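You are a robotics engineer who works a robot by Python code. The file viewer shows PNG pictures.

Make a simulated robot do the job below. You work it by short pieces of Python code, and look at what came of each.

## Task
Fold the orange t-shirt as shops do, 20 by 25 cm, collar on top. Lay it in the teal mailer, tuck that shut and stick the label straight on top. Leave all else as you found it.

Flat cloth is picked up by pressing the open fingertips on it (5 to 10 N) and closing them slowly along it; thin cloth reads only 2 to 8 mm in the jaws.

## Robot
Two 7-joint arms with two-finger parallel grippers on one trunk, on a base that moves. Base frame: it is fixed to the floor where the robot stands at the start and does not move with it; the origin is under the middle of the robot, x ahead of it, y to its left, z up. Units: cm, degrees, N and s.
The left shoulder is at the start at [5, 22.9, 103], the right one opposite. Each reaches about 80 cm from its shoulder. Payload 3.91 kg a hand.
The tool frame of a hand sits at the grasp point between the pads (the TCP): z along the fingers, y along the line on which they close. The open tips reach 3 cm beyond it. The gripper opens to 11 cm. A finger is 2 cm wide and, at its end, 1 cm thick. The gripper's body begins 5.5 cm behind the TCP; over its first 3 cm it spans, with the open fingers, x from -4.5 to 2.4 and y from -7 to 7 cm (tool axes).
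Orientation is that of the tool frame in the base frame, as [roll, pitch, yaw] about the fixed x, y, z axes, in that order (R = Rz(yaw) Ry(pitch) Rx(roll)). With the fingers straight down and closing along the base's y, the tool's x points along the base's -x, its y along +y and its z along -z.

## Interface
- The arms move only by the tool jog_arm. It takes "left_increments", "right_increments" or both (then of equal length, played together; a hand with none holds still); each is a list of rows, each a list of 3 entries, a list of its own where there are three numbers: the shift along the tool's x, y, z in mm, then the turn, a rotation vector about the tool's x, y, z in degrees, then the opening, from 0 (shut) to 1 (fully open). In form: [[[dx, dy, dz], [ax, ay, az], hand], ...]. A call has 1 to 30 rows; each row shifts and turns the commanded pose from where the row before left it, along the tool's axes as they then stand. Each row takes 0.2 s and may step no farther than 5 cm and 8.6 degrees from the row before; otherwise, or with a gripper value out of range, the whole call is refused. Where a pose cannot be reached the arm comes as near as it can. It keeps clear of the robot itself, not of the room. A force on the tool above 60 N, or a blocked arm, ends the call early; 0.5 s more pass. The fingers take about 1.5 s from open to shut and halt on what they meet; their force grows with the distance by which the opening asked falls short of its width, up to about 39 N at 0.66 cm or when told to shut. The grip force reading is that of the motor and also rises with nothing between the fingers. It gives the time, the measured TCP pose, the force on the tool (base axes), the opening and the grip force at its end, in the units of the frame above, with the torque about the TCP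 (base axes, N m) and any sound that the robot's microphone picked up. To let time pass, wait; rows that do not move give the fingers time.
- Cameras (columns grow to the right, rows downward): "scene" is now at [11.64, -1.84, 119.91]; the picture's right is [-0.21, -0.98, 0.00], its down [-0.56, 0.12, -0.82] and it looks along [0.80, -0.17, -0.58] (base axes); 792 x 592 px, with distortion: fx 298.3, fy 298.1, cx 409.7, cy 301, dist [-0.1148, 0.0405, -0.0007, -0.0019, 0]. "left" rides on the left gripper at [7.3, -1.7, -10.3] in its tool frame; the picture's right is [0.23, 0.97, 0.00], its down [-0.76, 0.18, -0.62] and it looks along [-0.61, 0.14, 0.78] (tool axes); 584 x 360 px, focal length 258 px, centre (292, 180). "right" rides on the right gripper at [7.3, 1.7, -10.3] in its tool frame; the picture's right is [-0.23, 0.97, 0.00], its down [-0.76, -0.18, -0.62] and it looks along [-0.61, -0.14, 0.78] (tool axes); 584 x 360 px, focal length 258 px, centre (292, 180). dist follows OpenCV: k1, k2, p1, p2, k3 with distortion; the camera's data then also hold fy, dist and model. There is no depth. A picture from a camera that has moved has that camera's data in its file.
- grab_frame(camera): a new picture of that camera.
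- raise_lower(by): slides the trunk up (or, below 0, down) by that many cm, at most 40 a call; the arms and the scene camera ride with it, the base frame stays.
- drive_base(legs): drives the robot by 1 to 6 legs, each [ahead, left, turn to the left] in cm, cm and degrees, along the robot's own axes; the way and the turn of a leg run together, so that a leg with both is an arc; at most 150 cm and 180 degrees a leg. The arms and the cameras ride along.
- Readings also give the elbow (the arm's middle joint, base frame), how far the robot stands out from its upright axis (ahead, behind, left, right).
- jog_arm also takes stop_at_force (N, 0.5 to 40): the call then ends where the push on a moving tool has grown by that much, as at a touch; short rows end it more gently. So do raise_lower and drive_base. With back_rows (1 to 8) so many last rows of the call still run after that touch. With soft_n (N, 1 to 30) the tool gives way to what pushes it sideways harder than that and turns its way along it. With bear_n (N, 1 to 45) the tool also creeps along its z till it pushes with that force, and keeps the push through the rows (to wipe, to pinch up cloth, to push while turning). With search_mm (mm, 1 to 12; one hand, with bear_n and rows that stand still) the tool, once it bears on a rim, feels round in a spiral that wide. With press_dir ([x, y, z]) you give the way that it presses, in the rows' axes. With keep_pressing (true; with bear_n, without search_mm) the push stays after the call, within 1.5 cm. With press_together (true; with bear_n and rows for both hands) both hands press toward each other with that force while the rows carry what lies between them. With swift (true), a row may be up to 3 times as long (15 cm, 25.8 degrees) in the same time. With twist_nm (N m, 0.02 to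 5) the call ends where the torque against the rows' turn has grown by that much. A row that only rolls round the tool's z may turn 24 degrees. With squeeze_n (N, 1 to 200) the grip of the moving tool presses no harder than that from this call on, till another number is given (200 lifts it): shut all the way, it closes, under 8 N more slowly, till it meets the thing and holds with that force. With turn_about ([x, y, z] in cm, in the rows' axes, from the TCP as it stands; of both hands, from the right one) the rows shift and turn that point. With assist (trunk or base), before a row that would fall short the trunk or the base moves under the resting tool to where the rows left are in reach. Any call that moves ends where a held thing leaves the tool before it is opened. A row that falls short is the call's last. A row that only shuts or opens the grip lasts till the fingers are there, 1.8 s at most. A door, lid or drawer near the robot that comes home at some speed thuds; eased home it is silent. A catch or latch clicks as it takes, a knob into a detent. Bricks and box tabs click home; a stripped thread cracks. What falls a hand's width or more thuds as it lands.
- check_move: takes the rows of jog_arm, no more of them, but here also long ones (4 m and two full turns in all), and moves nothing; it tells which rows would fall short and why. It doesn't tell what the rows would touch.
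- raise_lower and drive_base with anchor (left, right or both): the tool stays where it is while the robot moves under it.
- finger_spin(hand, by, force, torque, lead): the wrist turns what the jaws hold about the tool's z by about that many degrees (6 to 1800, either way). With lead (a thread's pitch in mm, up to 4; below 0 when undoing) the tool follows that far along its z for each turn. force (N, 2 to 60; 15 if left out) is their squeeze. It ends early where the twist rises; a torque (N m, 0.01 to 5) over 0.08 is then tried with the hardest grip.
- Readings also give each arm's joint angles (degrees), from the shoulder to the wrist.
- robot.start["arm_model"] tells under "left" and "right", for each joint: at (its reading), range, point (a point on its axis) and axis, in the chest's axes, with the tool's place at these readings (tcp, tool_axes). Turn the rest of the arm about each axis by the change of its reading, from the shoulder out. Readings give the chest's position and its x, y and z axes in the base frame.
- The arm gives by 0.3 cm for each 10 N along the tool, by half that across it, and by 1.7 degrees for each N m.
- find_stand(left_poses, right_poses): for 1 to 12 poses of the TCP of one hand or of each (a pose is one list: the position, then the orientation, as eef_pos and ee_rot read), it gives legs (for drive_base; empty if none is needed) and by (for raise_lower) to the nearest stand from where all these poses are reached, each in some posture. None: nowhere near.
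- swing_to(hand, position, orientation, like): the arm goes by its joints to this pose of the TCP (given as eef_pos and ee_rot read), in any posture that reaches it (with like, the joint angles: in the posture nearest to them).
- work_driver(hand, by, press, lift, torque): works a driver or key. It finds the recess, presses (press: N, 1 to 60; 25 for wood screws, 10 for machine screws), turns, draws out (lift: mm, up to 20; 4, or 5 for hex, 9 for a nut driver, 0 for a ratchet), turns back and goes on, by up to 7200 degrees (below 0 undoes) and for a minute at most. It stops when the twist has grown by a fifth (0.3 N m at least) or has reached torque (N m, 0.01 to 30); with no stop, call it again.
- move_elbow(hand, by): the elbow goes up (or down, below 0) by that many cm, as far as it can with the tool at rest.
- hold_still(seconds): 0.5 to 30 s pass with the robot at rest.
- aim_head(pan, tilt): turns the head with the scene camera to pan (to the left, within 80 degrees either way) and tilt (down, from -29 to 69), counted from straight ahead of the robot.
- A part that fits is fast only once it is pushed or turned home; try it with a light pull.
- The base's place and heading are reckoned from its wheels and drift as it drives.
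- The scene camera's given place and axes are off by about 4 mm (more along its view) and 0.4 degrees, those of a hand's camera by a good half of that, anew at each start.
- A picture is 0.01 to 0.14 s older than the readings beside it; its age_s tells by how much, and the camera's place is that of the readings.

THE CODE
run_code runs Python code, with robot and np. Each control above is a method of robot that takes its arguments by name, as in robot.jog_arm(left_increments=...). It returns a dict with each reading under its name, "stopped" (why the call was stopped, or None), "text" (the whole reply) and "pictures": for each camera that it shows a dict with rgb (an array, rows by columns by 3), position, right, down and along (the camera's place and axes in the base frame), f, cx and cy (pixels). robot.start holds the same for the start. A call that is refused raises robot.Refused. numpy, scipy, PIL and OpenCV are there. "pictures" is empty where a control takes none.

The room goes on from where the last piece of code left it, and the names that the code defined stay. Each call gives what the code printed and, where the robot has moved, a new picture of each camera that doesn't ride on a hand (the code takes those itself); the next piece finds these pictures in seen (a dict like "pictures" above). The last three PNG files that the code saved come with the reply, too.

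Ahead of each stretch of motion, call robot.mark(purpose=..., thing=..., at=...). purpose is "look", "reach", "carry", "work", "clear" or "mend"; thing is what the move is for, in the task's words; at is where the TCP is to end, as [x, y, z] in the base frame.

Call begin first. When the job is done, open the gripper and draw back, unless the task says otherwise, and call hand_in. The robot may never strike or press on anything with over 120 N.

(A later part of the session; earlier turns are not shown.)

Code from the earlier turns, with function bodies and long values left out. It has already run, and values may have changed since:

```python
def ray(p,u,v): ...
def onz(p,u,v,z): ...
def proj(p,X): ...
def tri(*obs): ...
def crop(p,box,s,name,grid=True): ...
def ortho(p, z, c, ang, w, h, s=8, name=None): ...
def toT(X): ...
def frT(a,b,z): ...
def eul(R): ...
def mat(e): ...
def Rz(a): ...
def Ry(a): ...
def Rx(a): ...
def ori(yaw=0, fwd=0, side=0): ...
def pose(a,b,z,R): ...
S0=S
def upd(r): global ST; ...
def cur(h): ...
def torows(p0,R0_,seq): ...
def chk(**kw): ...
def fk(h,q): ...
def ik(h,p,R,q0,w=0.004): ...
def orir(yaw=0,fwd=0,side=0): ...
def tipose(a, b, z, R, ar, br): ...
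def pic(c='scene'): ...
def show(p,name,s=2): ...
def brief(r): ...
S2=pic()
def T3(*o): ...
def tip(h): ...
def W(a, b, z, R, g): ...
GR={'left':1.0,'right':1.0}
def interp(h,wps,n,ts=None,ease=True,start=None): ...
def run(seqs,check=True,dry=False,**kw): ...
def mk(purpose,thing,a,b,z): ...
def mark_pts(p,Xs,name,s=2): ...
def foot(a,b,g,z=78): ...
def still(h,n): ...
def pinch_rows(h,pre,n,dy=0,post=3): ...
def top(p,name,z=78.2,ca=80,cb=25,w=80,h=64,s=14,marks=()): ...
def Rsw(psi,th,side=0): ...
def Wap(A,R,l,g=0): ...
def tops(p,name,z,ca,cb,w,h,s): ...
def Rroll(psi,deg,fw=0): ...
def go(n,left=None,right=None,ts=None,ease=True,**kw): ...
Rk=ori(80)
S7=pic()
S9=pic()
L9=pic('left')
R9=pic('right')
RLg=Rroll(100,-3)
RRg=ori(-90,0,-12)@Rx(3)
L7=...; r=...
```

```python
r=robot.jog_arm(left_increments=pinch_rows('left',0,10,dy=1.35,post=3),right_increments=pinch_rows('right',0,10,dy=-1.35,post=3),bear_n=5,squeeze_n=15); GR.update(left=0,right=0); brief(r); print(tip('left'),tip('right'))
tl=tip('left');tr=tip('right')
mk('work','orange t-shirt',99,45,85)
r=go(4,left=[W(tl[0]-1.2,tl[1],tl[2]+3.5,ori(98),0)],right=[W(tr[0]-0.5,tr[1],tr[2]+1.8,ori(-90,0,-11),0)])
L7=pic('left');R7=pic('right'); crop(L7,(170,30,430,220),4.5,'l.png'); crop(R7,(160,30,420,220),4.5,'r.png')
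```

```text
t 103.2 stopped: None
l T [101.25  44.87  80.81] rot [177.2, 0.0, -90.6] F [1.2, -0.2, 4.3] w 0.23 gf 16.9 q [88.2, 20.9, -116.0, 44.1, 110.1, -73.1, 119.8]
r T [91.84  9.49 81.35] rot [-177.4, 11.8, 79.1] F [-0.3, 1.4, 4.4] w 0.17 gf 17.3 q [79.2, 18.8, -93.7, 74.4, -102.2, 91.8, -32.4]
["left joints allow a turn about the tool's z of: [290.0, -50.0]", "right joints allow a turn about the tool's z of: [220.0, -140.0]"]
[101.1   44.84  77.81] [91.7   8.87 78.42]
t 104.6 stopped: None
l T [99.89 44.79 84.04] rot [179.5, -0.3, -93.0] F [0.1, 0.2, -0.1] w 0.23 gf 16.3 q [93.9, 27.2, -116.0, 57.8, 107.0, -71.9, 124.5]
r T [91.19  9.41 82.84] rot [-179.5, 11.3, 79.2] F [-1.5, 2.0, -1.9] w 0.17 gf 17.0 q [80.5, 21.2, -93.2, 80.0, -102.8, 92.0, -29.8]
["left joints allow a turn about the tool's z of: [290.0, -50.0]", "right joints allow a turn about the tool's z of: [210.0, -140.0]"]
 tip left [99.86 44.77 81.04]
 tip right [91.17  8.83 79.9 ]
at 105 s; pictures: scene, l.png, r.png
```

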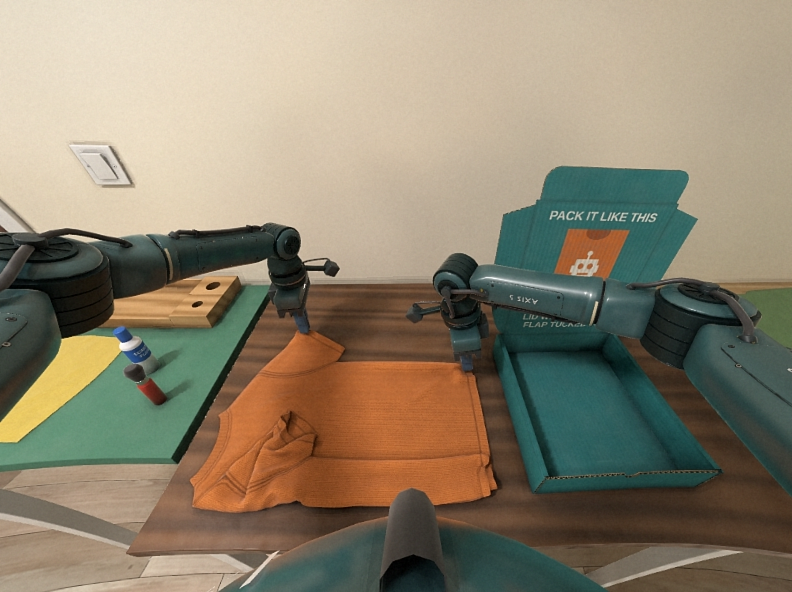

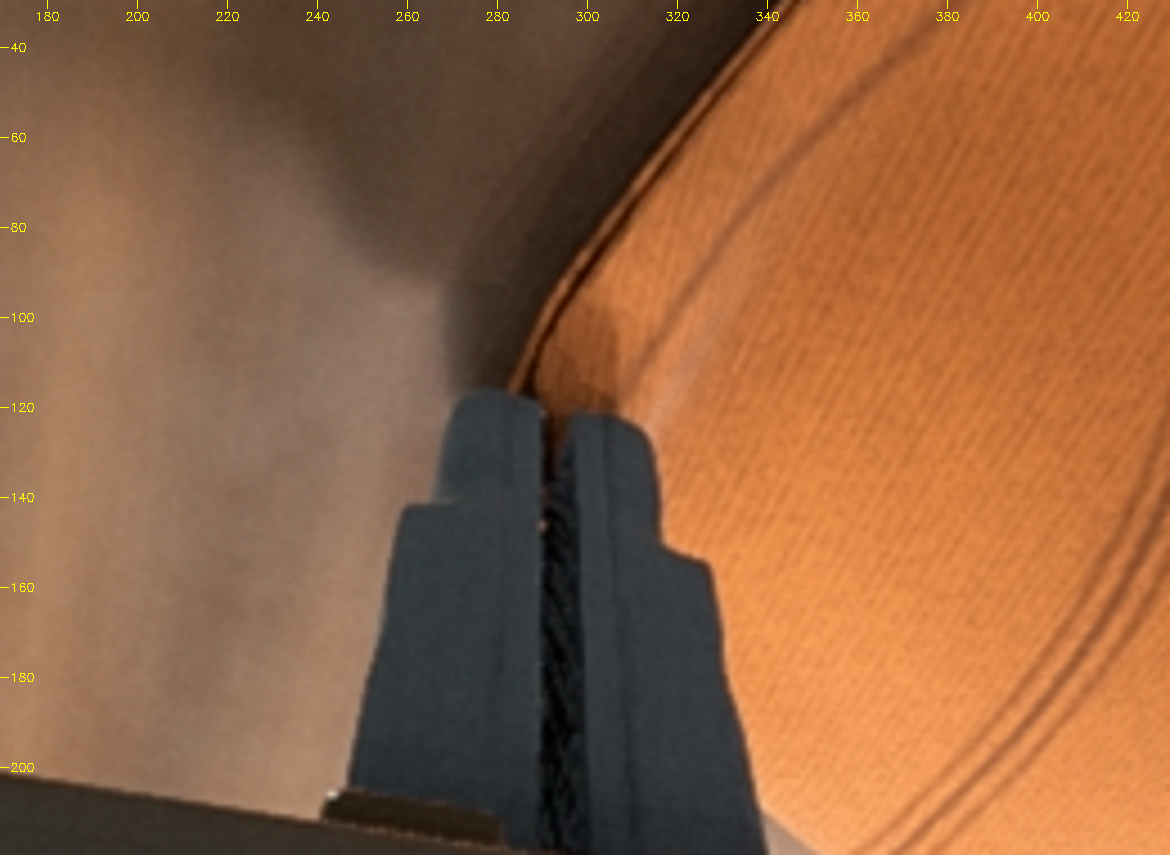

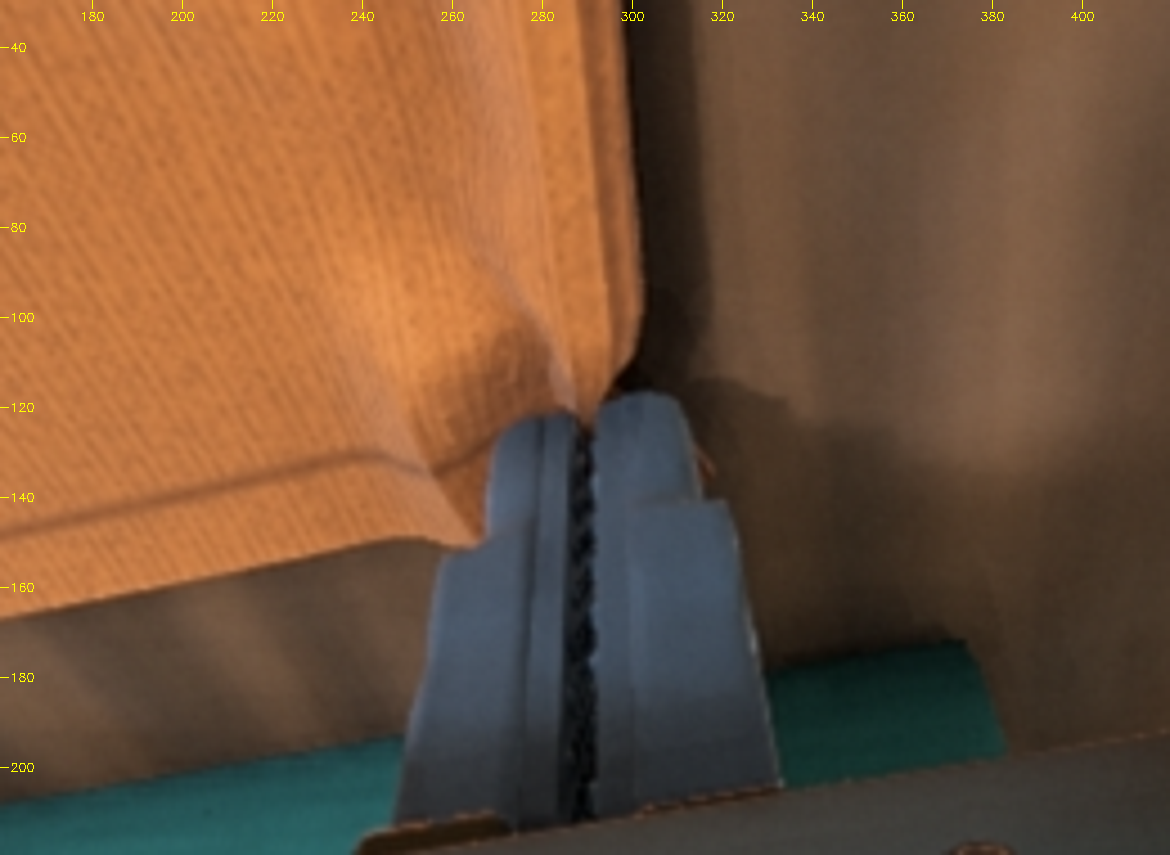

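```python
mk('work','orange t-shirt',71.5,44.8,84)
r=go(18,left=[W(93.5,44.8,87,ori(95),0),W(85.5,44.8,92,ori(90),0),W(77.8,44.8,87.3,ori(85),0),W(71.7,44.8,81,ori(80),0)],
       right=[W(88.5,8.9,82.2,ori(-90,0,-9),0),W(85.4,8.9,83.5,ori(-90,0,-7),0),W(82.5,8.9,81.9,ori(-90,0,-5),0),W(80.3,8.9,79.4,ori(-90,0,-3),0)],ts=[0.24,0.5,0.76,1])
S7=pic();L7=pic('left');R7=pic('right')
top(S7,'s.png',z=78.5,ca=80,cb=30,w=64,h=44,s=18); show(L7,'l.png'); show(R7,'r.png')
```

```text
t 108.5 stopped: None
l T [71.63 44.79 83.83] rot [-179.7, 0.4, -110.8] F [-0.2, -0.2, 0.0] w 0.23 gf 16.8 q [101.5, 63.8, -122.0, 134.0, 77.9, -71.3, 150.5]
r T [80.24  9.07 82.4 ] rot [179.9, 3.0, 79.3] F [-1.6, 2.3, -1.1] w 0.17 gf 17.5 q [76.3, 35.2, -91.9, 110.4, -104.8, 87.7, -13.7]
["left joints allow a turn about the tool's z of: [320.0, -20.0]", "right joints allow a turn about the tool's z of: [200.0, -160.0]"]
 tip left [71.64 44.81 80.83]
 tip right [80.25  8.91 79.4 ]
at 109 s; pictures: scene, s.png, l.png, r.png
```

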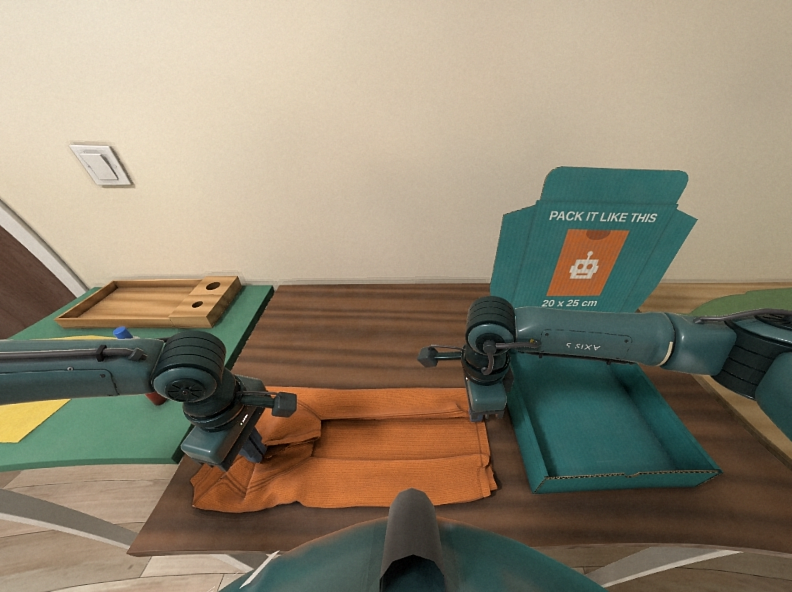

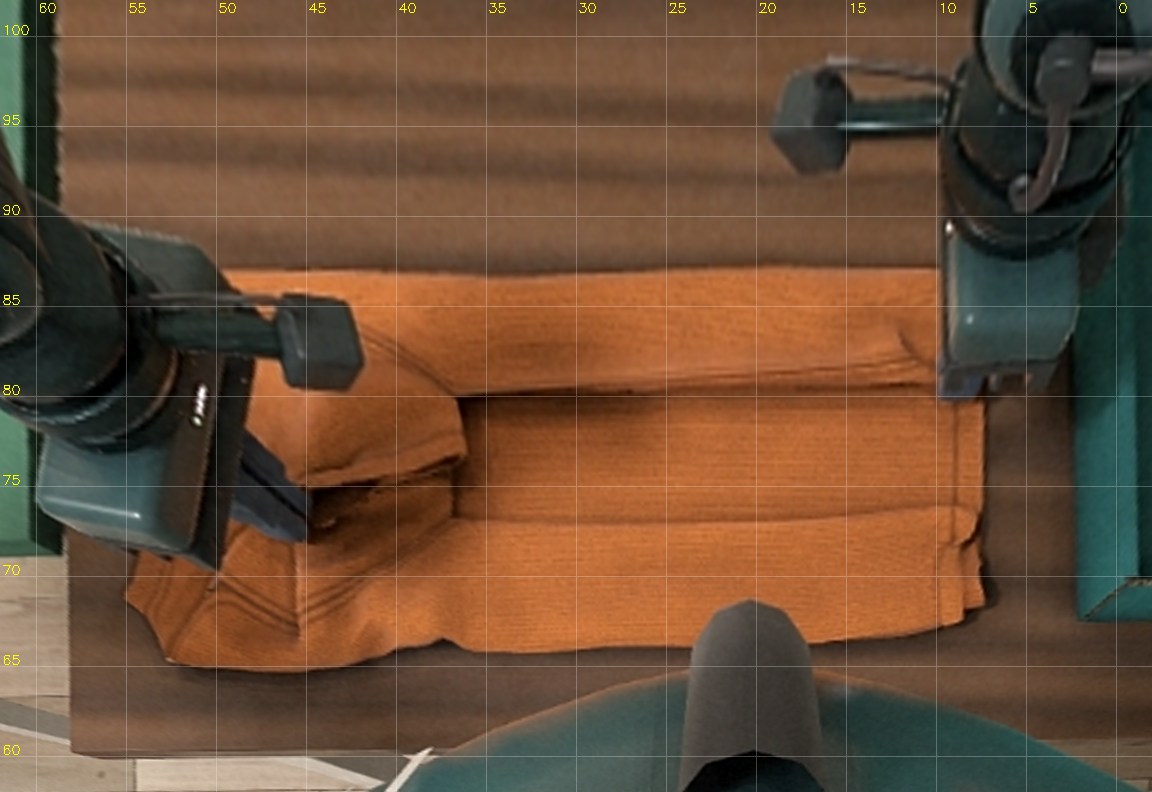

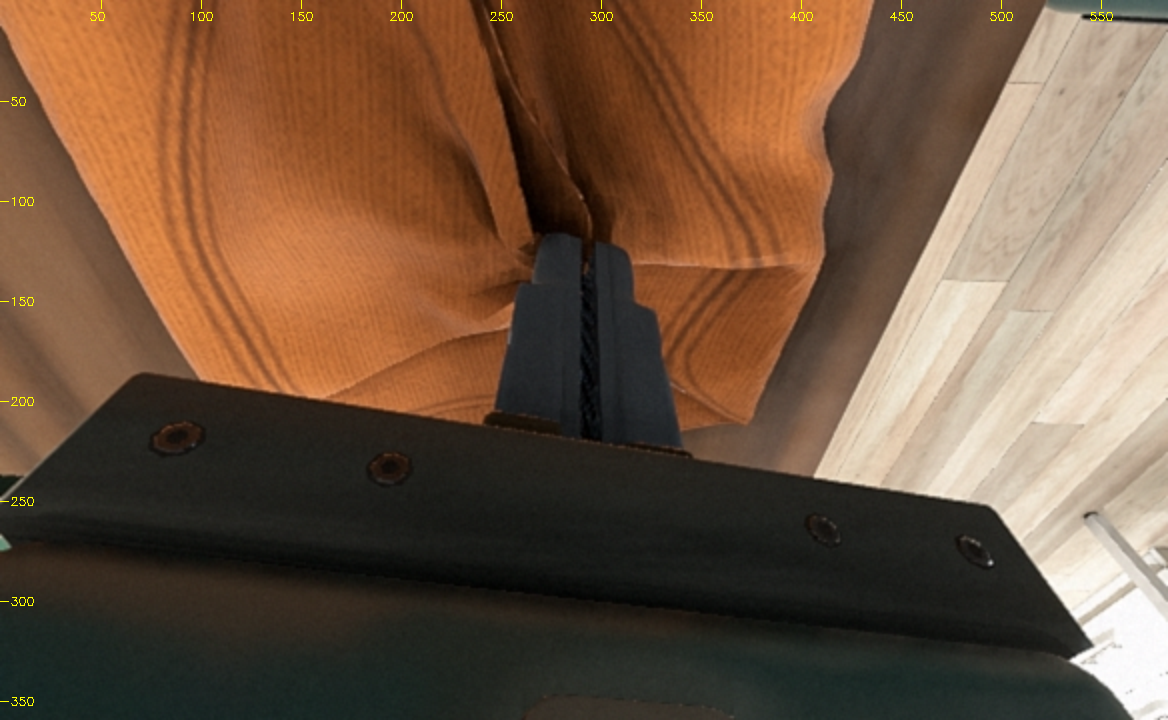

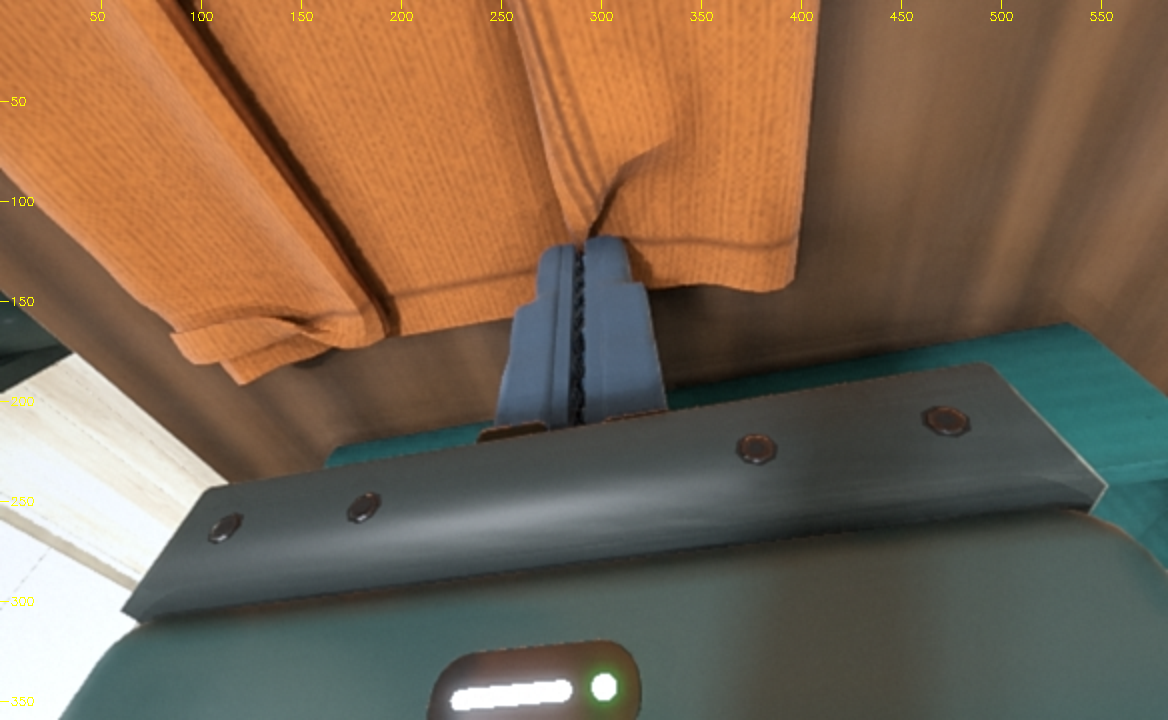

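```python
mk('work','orange t-shirt',68.7,44.6,84)
r=go(6,left=[W(68.6,44.6,81,ori(80),0)],right=[W(78.4,8.9,79.3,ori(-90,0,-3),0)])
S7=pic();L7=pic('left');R7=pic('right')
top(S7,'s.png',z=79,ca=78,cb=30,w=64,h=40,s=18); top(L7,'l.png',z=79,ca=76,cb=44,w=26,h=30,s=26); top(R7,'r.png',z=79,ca=76,cb=12,w=24,h=30,s=26)
```

```text
t 110.3 stopped: None
l T [68.69 44.64 84.01] rot [179.9, -0.2, -110.8] F [0.2, -0.2, 0.2] w 0.23 gf 16.9 q [101.1, 67.0, -122.4, 139.6, 75.8, -72.4, 153.3]
r T [78.4   9.02 82.27] rot [179.9, 3.1, 79.2] F [-1.3, 1.9, -1.3] w 0.17 gf 17.9 q [75.7, 36.3, -92.4, 114.3, -105.7, 88.0, -10.8]
["left joints allow a turn about the tool's z of: [330.0, -20.0]", "right joints allow a turn about the tool's z of: [190.0, -160.0]"]
 tip left [68.68 44.63 81.01]
 tip right [78.4   8.86 79.27]
at 110 s; pictures: scene, s.png, l.png, r.png
```

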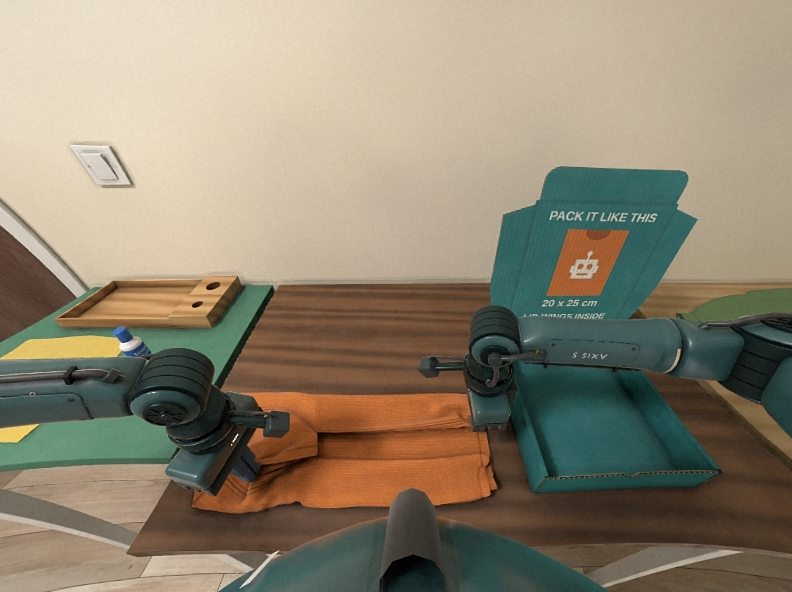

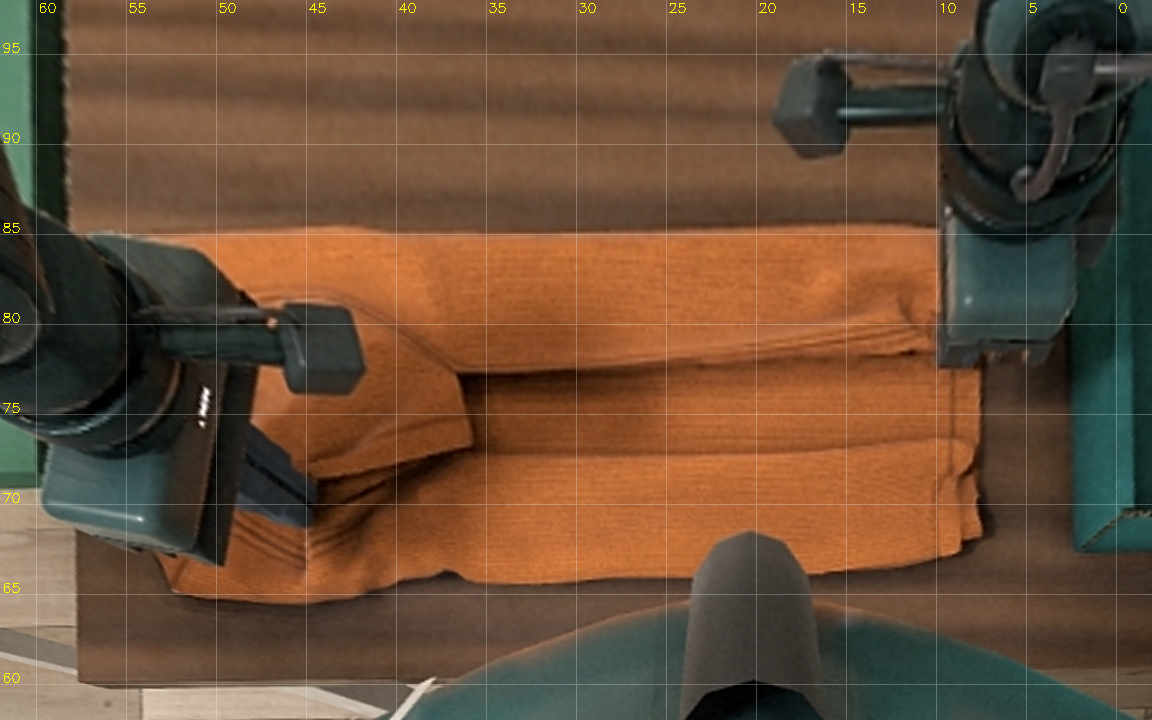

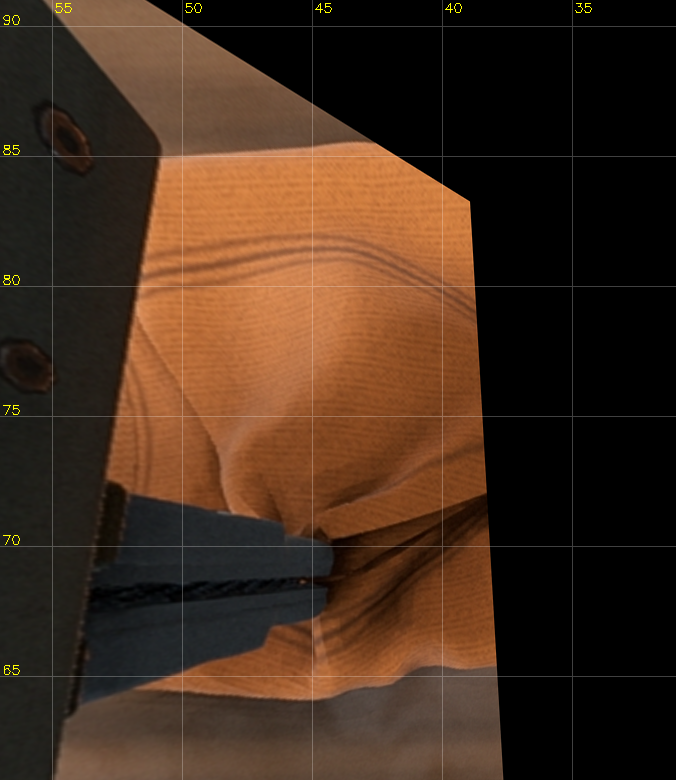

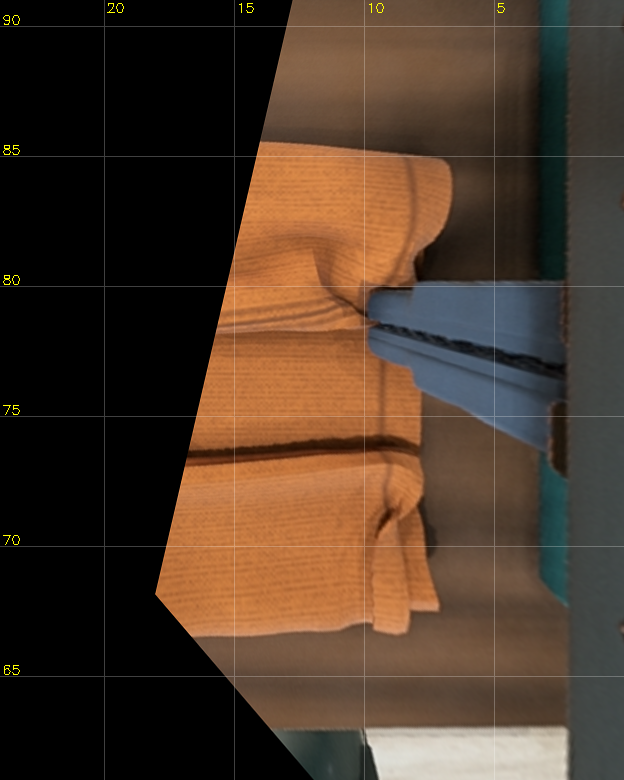

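```python
mk('clear','orange t-shirt',74,41,92)
r=go(13,left=[W(68.3,44.6,80.7,ori(78,-2),1.5),W(66.9,44.4,80.5,ori(74,-6),2.2),W(74,42,89,ori(52,-2),3.4)],
       right=[W(78.1,8.8,79.2,ori(-90,0,-3),1.5),W(76.3,8.6,79.2,ori(-92,0,-2),2.2),W(71,6,88,ori(-115),3.4)],ts=[0.24,0.5,1],squeeze_n=200)
S7=pic();L7=pic('left');R7=pic('right')
top(S7,'s.png',z=79,ca=78,cb=30,w=64,h=40,s=18); show(L7,'l.png')
```

```text
t 113.4 stopped: None
l T [74.08 41.92 92.  ] rot [178.2, -1.1, -138.9] F [0.1, 0.0, 0.1] w 3.42 gf 0.1 q [110.1, 57.5, -112.6, 129.7, 96.8, -80.1, 120.9]
r T [71.01  5.99 91.04] rot [-180.0, 0.0, 54.3] F [-1.8, 2.5, -1.4] w 3.42 gf 0.1 q [80.4, 47.6, -82.1, 135.4, -94.1, 95.2, 22.3]
["left joints allow a turn about the tool's z of: [290.0, -50.0]", "right joints allow a turn about the tool's z of: [150.0, -190.0]"]
 tip left [73.97 41.94 89.  ]
 tip right [71.01  5.99 88.04]
at 113 s; pictures: scene, s.png, l.png
```

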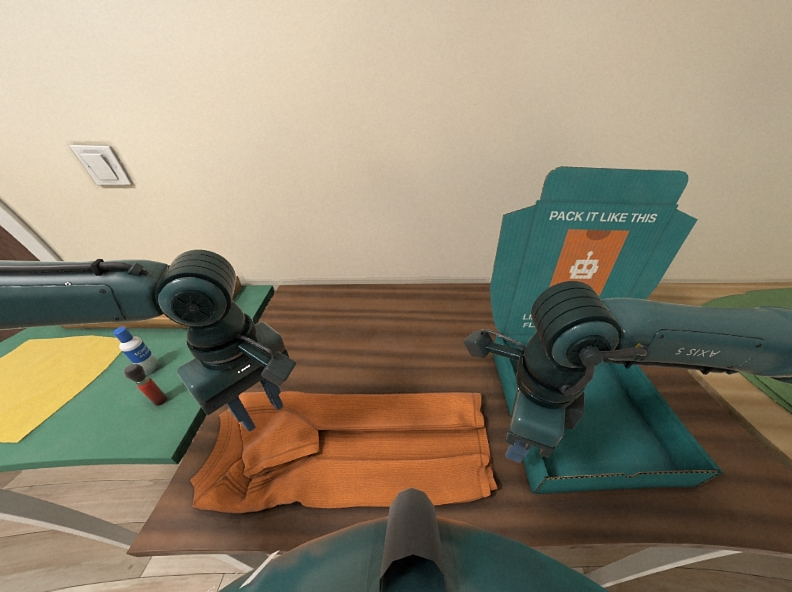

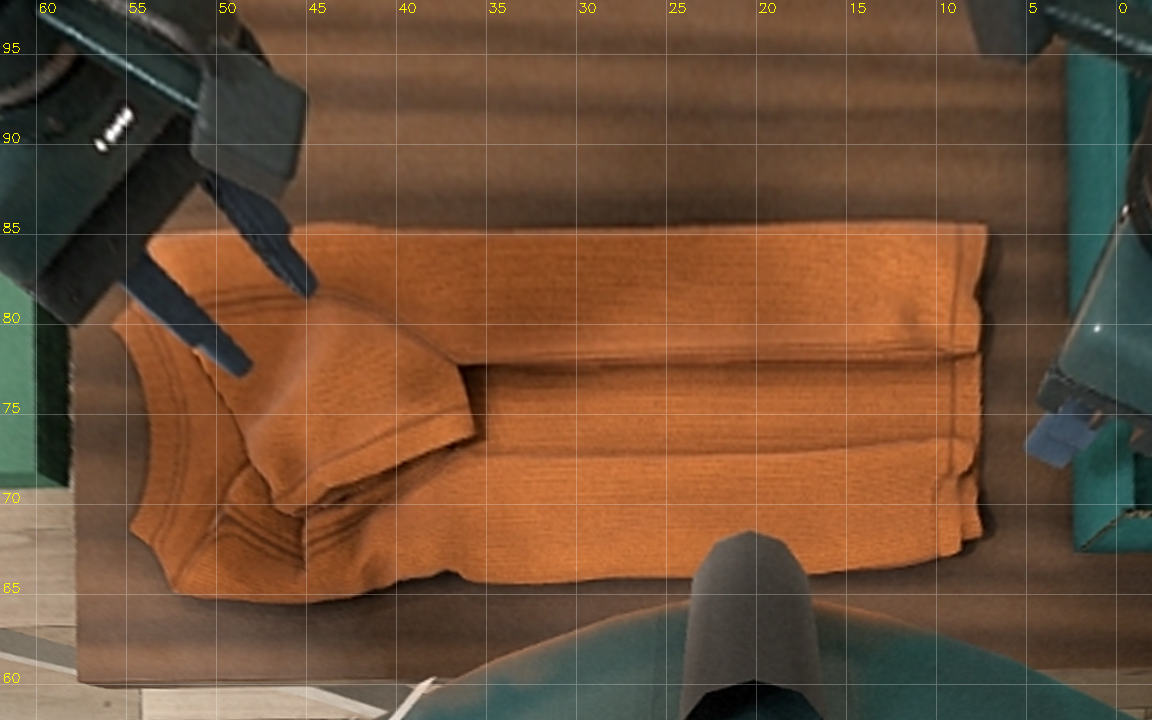

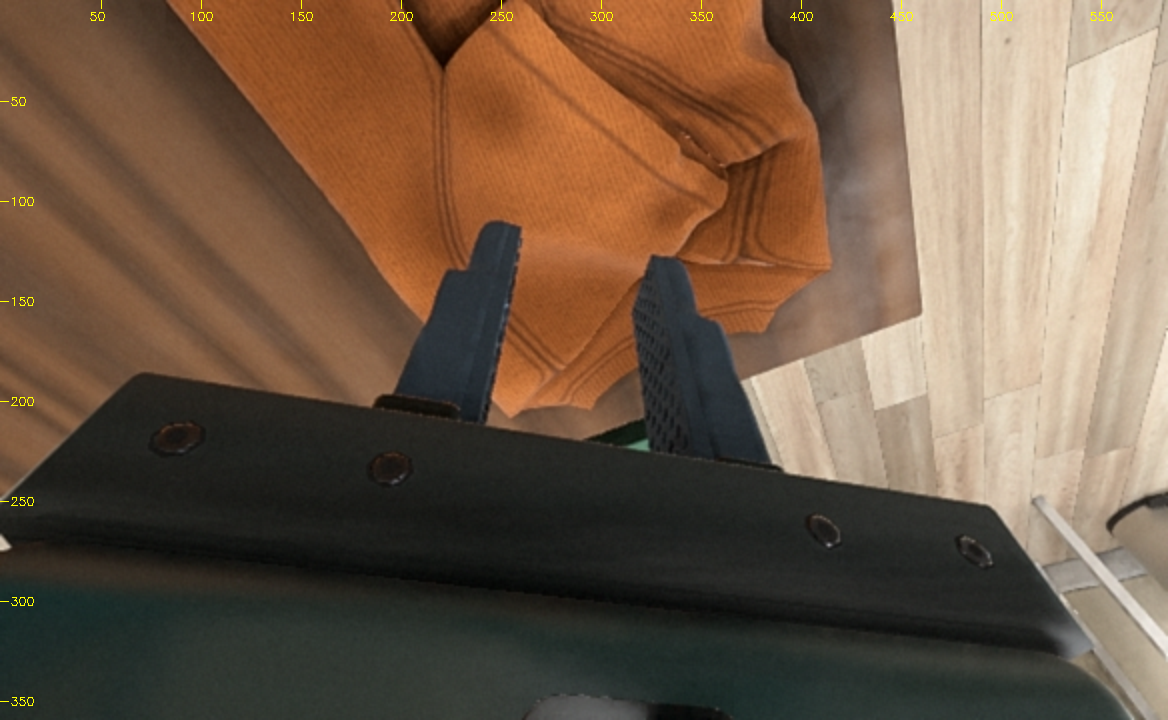

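```python
def halfpath(an,af,RN,RF,da=0,db=0,dz=0):
    prof=[(8.5,83),(8.5,78.2),(14,85),(22,92),(31,97.5),(41,91),(50.5,81.5)]
    return ([W(af-da,b-db,z-dz,RF,3) for b,z in prof],[W(an-da,b-db,z-dz,RN,3) for b,z in prof])
def test(sl,sr,viaL=[],viaR=[]):
    n=max(len(viaL),len(viaR))
    return chk(left=list(viaL)+sl,right=list(viaR)+sr)
for da in (0,-4,-7):
  for (pl,fl,pr,fr) in ((-180,0,-180,12),(-180,-4,-180,15),(0,-12,0,3),(0,-20,-180,20)):
    sl,sr=halfpath(69.2,83.6,ori(pr,fr),ori(pl,fl),da=da)
    vl=[W(80-da,35,90,ori(max(pl,-60)),3),W(84-da,25,90,ori(pl,fl),3)]; vr=[W(69-da,6,88,ori(pr,fr),3)]*2
    print(da,(pl,fl,pr,fr),test(sl,sr,vl,vr)[:420].replace('(1 is at the shoulder)',''),'\n')
```

```text
0 (-180, 0, -180, 12) right hand would fall short: row 1, 2, 3, 9 (row 1: joint 4 at its end ; short by 1.0 cm and 20.0 degrees; no clear posture reaches the last pose from here; it does with the base 0.0 cm ahead and 20.0 to the left; with assist the robot looks for a place from which the rows are in reach) 

0 (-180, -4, -180, 15) right hand would fall short: row 1, 2, 3, 8, 9 (row 1: joint 4 at its end ; short by 1.4 cm and 29.0 degrees; no clear posture reaches the last pose from here; it does with the base 0.0 cm ahead and 20.0 to the left; it does with the tool turned by [28.0, -5.0, 8.0] degrees about the base axes; with assist the robot looks for a place from which the rows are in reach) 

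0 (0, -12, 0, 3) right hand would fall short: row 9 (row 9: joint 2 at its end ; short by 12.3 cm and 0.0 degrees; no clear posture reaches the last pose from here; it does with the base 0.0 cm ahead and 20.0 to the left and the trunk moved by -15.0; with assist the robot looks for a place from which the rows are in reach) 

0 (0, -20, -180, 20) right hand would fall short: row 1, 2, 3, 4, 5, 8, 9 (row 1: joint 4 at its end ; short by 1.8 cm and 37.0 degrees; no clear posture reaches the last pose from here; it does with the base 0.0 cm ahead and 10.0 to the left; it does with the tool turned by [28.0, -5.0, 10.0] degrees about the base axes; with assist the robot looks for a place from which the rows are in reach) 

-4 (-180, 0, -180, 12) right hand would fall short: row 9 (row 9: joint 2 at its end ; short by 12.2 cm and 0.0 degrees; no clear posture reaches the last pose from here; it does with the base -14.1 cm ahead and 14.1 to the left; with assist the robot looks for a place from which the rows are in reach) 

-4 (-180, -4, -180, 15) right hand would fall short: row 9 (row 9: joint 2 at its end ; short by 12.4 cm and 1.0 degrees; no clear posture reaches the last pose from here; it does with the base 0.0 cm ahead and 20.0 to the left and the trunk moved by -15.0; with assist the robot looks for a place from which the rows are in reach) 

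-4 (0, -12, 0, 3) right hand would fall short: row 9 (row 9: joint 2 at its end ; short by 11.8 cm and 0.0 degrees; no clear posture reaches the last pose from here; it does with the base 14.1 cm ahead and 14.1 to the left; with assist the robot looks for a place from which the rows are in reach) 

-4 (0, -20, -180, 20) left hand would fall short: row 3, 4 (row 3: joint 2 at its end ; short by 1.1 cm and 0.0 degrees; another posture of the arm reaches the last pose; with assist the robot looks for a place from which the rows are in reach)
right hand would fall short: row 1, 2, 3, 9 (row 1: joint 4 at its end ; short by 0.1 cm and 14.0 degrees; no clear posture reaches the last pose from he 

-7 (-180, 0, -180, 12) right hand would fall short: row 9 (row 9: joint 2 at its end ; short by 11.8 cm and 0.0 degrees; no clear posture reaches the last pose from here; it does with the base 14.1 cm ahead and 14.1 to the left; with assist the robot looks for a place from which the rows are in reach) 

-7 (-180, -4, -180, 15) right hand would fall short: row 9 (row 9: joint 2 at its end ; short by 11.9 cm and 0.0 degrees; no clear posture reaches the last pose from here; it does with the base -14.1 cm ahead and 14.1 to the left; with assist the robot looks for a place from which the rows are in reach) 

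-7 (0, -12, 0, 3) left hand would fall short: row 3, 4 (row 3: joint 2 at its end ; short by 0.9 cm and 0.0 degrees; another posture of the arm reaches the last pose; with assist the robot looks for a place from which the rows are in reach)
right hand would fall short: row 9 (row 9: joint 2 at its end ; short by 11.9 cm and 0.0 degrees; no clear posture reaches the last pose from here; it do 

-7 (0, -20, -180, 20) left hand would fall short: row 3, 4, 5 (row 3: joint 2 at its end ; short by 5.2 cm and 0.0 degrees; another posture of the arm reaches the last pose; with assist the robot looks for a place from which the rows are in reach)
right hand would fall short: row 9 (row 9: joint 2 at its end ; short by 12.2 cm and 0.0 degrees; no clear posture reaches the last pose from here; it
at 113 s; pictures: scene
```

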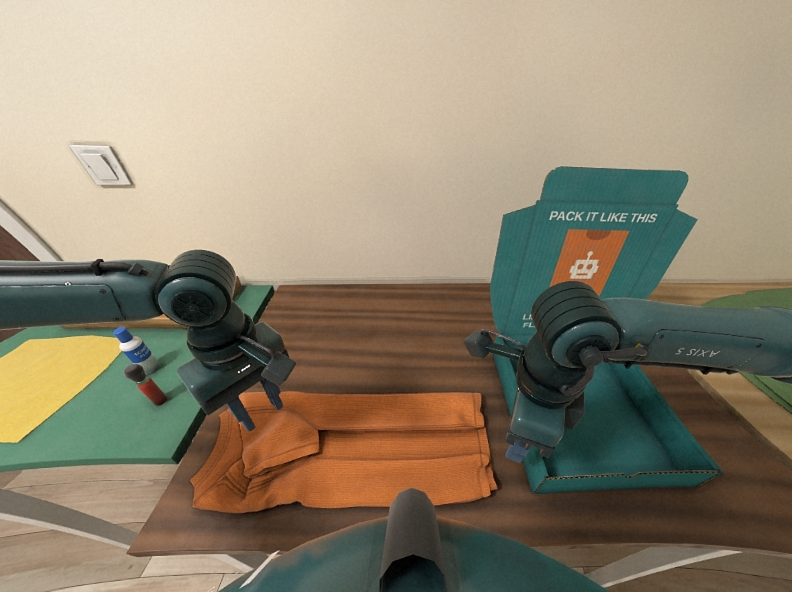

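```python
def halfpath(da=0,db=0,dz=0,fr=12,fl=0,tr=25,tl=10,an=69.2,af=83.6):
    prof=[(8.5,83,0),(8.5,78.2,0),(14,85,0.1),(22,92,0.3),(31,97.5,0.5),(37,94,0.7),(42,90,0.85),(47,85.5,1),(50.5,81.5,1),(53,81.3,1),(50,88,1)]
    return ([W(af-da,b-db,z-dz,ori(-180,fl,tl*k),3) for b,z,k in prof],[W(an-da,b-db,z-dz,ori(-180,fr,tr*k),3) for b,z,k in prof])
for da,db in ((-4,0),(-4,2),(-4,4),(-6,2),(-6,4)):
  for tr in (15,25,32):
    sl,sr=halfpath(da,db,tr=tr)
    vl=[W(80-da,35,90,ori(-60),3),W(84-da,25,90,ori(-180),3)]; vr=[W(71-da,6,88,ori(-180,8),3)]*2
    print(da,db,tr,' | '.join(x[:130] for x in test(sl,sr,vl,vr).replace('(1 is at the shoulder)','').split('\n')))
```

```text
-4 0 15 right hand would fall short: row 11, 12, 13 (row 11: joint 2 at its end ; short by 4.5 cm and 0.0 degrees; no clear posture reache
-4 0 25 right hand would fall short: row 12, 13 (row 12: joint 2 at its end ; short by 1.9 cm and 0.0 degrees; no clear posture reaches th
-4 0 32 every row is in reach
-4 2 15 right hand would fall short: row 11, 12, 13 (row 11: joint 2 at its end ; short by 1.5 cm and 0.0 degrees; no clear posture reache
-4 2 25 every row is in reach
-4 2 32 every row is in reach
-4 4 15 right hand would fall short: row 12 (row 12: joint 2 at its end ; short by 1.5 cm and 0.0 degrees; no clear posture reaches the la
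-4 4 25 every row is in reach
-4 4 32 every row is in reach
-6 2 15 right hand would fall short: row 11, 12, 13 (row 11: joint 2 at its end ; short by 1.2 cm and 0.0 degrees; no clear posture reache
-6 2 25 every row is in reach
-6 2 32 every row is in reach
-6 4 15 left hand would fall short: row 4 (row 4: joint 2 at its end ; short by 4.4 cm and 0.0 degrees; another posture of the arm reaches | right hand would fall short: row 12 (row 12: joint 2 at its end ; short by 1.4 cm and 0.0 degrees; no clear posture reaches the la
-6 4 25 left hand would fall short: row 4 (row 4: joint 2 at its end ; short by 4.4 cm and 0.0 degrees; another posture of the arm reaches
-6 4 32 left hand would fall short: row 4 (row 4: joint 2 at its end ; short by 4.4 cm and 0.0 degrees; another posture of the arm reaches
at 113 s; pictures: scene
```

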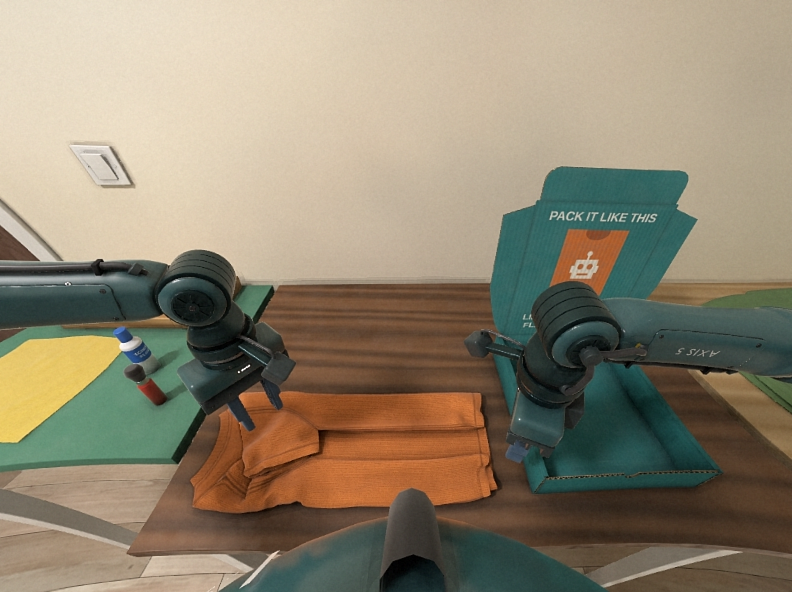

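```python
mk('reach','orange t-shirt',83.6,8.5,86)
r=robot.drive_base(legs=[[-5.5,2,0]]); upd(r); print(toT(r['robot x, y, heading']),tip('left'),tip('right'))
RF=ori(-180,0,7); RN=ori(-180,11,7)
sl=interp('left',[W(75,38,89,ori(-25),3.5),W(82,27,88,ori(-105),3.5),W(84,15,86,ori(-165,0,4),3.5),W(83.7,8.8,83,RF,3.5)],32,ts=[77,157,217,245],ease=False)
sr=interp('right',[W(66,8,88,ori(-150,5,3),3.5),W(67.5,8.5,86,ori(-178,10,6),3.5),W(69.8,8.8,83,RN,3.5)],32,ts=[0.35,0.7,1],ease=False)
print(chk(left=sl[1::2],right=sr[1::2]))
r=run({'left':sl,'right':sr})
if r:
    S7=pic();L7=pic('left');R7=pic('right')
    top(L7,'l.png',z=78.6,ca=82,cb=10,w=20,h=18,s=40); top(R7,'r.png',z=78.6,ca=70,cb=10,w=20,h=18,s=40)
```

```text
[ 34.89  22.54 -10.4 ] [68.33 43.91 89.03] [65.42  7.98 88.04]
left hand would fall short: row 16 (row 16: joint 2 at its end (1 is at the shoulder); short by 0.3 cm and 1.0 degrees; the last pose is in reach with the trunk moved by -5.0 cm; with assist the robot looks for a place from which the rows are in reach)
t 121.9 stopped: None
l T [83.7   8.71 86.12] rot [-173.1, 0.1, -10.1] F [-0.2, -0.1, 1.0] w 3.42 gf 0.1 q [82.2, -23.7, -89.9, 36.3, 79.8, -92.2, -119.4]
r T [69.22  8.48 85.94] rot [-172.7, -10.9, -12.0] F [-3.0, 2.3, -1.6] w 3.42 gf 0.0 q [69.2, 51.6, -82.9, 134.4, -115.6, 83.7, 82.9]
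['left hand out of reach, approached as far as the arm can: row 2 (row 2: joint 2 at its end (1 is at the shoulder); short by 0.3 cm and 1.0 degrees)', "left joints allow a turn about the tool's z of: [50.0, -290.0]", "right joints allow a turn about the tool's z of: [110.0, -260.0]"]
 tip left [83.69  9.07 83.14]
 tip right [69.79  8.85 83.02]
at 122 s; pictures: scene, l.png, r.png
```

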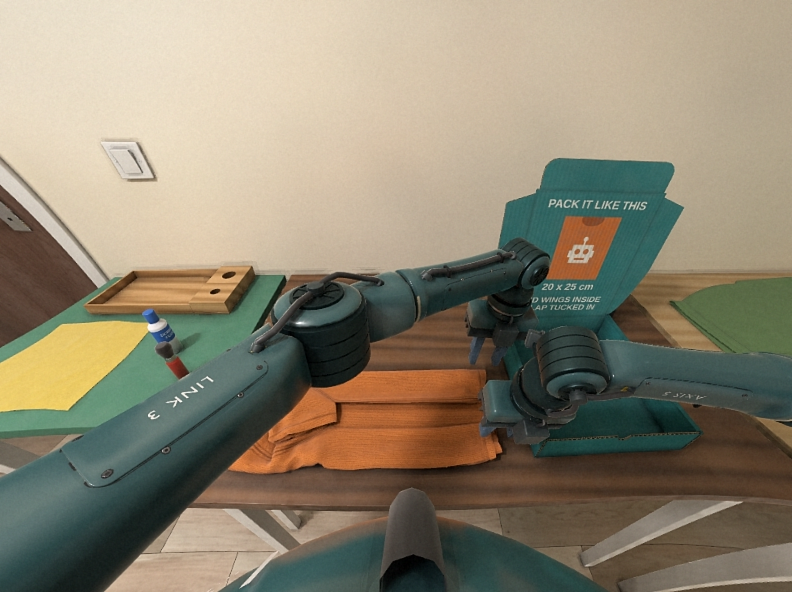

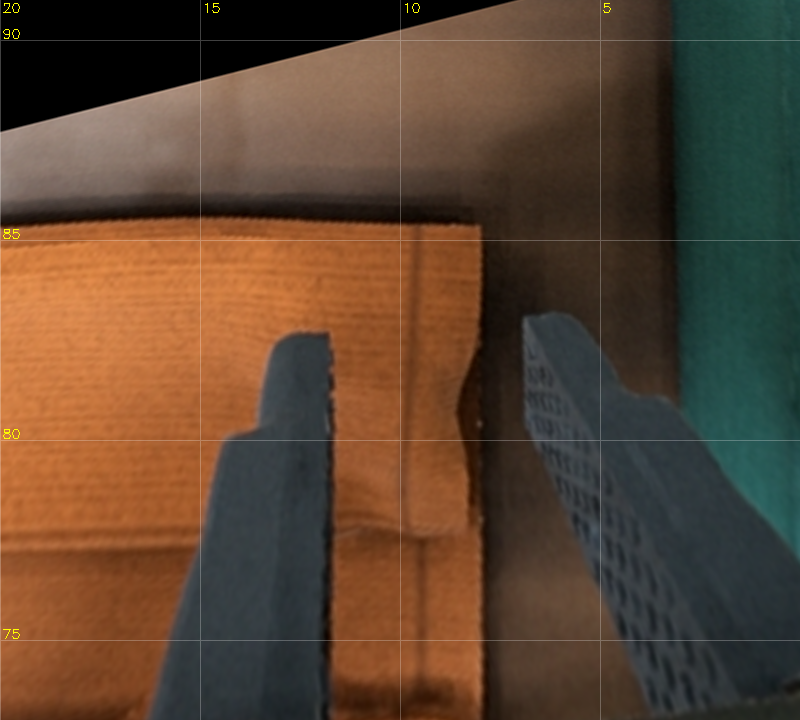

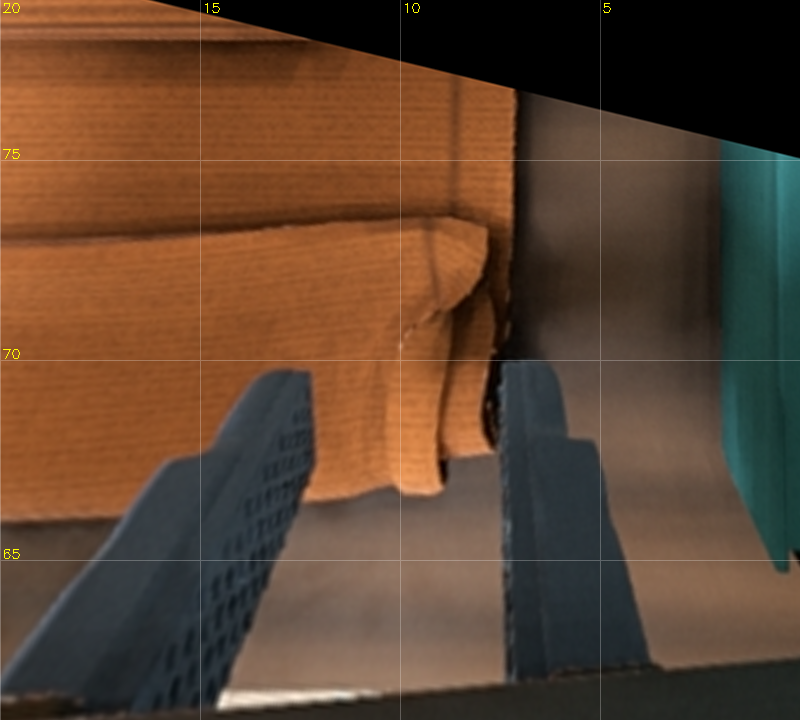

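```python
mk('reach','orange t-shirt',83.7,8.7,81.2)
r=go(6,left=[W(83.7,9.1,78.9,RF,3.5)],right=[W(69.6,8.5,79.2,RN,3.7)],check='warn')
r=robot.jog_arm(left_increments=still('left',6),right_increments=still('right',6),bear_n=6); brief(r); print(tip('left'),tip('right'))
L7=pic('left');R7=pic('right'); crop(L7,(170,30,430,220),4.5,'l.png'); crop(R7,(160,30,420,220),4.5,'r.png')
```

```text
CHECK: left hand would fall short: row 3, 6 (row 3: joint 2 at its end (1 is at the shoulder); short by 0.4 cm and 0.0 degrees; the last pose is in reach with the trunk moved by -5.0 cm; with assist the robot looks for a place from which the rows are in reach)
t 123.2 stopped: None
l T [83.68  8.83 84.33] rot [-173.1, 0.0, -10.6] F [-0.5, 0.0, 1.2] w 3.42 gf 0.2 q [79.3, -23.8, -88.5, 35.7, 76.1, -91.4, -120.2]
r T [69.14  8.32 83.92] rot [-172.8, -10.9, -12.0] F [-2.8, 2.5, -1.1] w 3.6 gf 0.1 q [66.7, 51.8, -84.6, 133.5, -119.3, 81.8, 82.5]
['left hand out of reach, approached as far as the arm can: row 3 (row 3: joint 2 at its end (1 is at the shoulder); short by 0.4 cm and 0.0 degrees)', "left joints allow a turn about the tool's z of: [50.0, -290.0]", "right joints allow a turn about the tool's z of: [110.0, -280.0]"]
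 tip left [83.68  9.19 81.35]
 tip right [69.71  8.69 81.  ]
t 124.7 stopped: None
l T [83.67  8.93 83.56] rot [-173.1, 0.0, -10.6] F [-0.4, 0.0, 1.0] w 3.42 gf 0.1 q [78.5, -23.8, -88.9, 35.4, 75.7, -90.7, -120.4]
r T [69.4   8.41 82.61] rot [-172.8, -10.9, -12.0] F [-2.8, 2.4, -1.5] w 3.6 gf 0.0 q [65.2, 51.3, -85.6, 132.0, -121.4, 80.5, 82.1]
["left joints allow a turn about the tool's z of: [50.0, -290.0]", "right joints allow a turn about the tool's z of: [120.0, -280.0]"]
[83.67  9.29 80.58] [69.97  8.78 79.69]
at 125 s; pictures: scene, l.png, r.png
```

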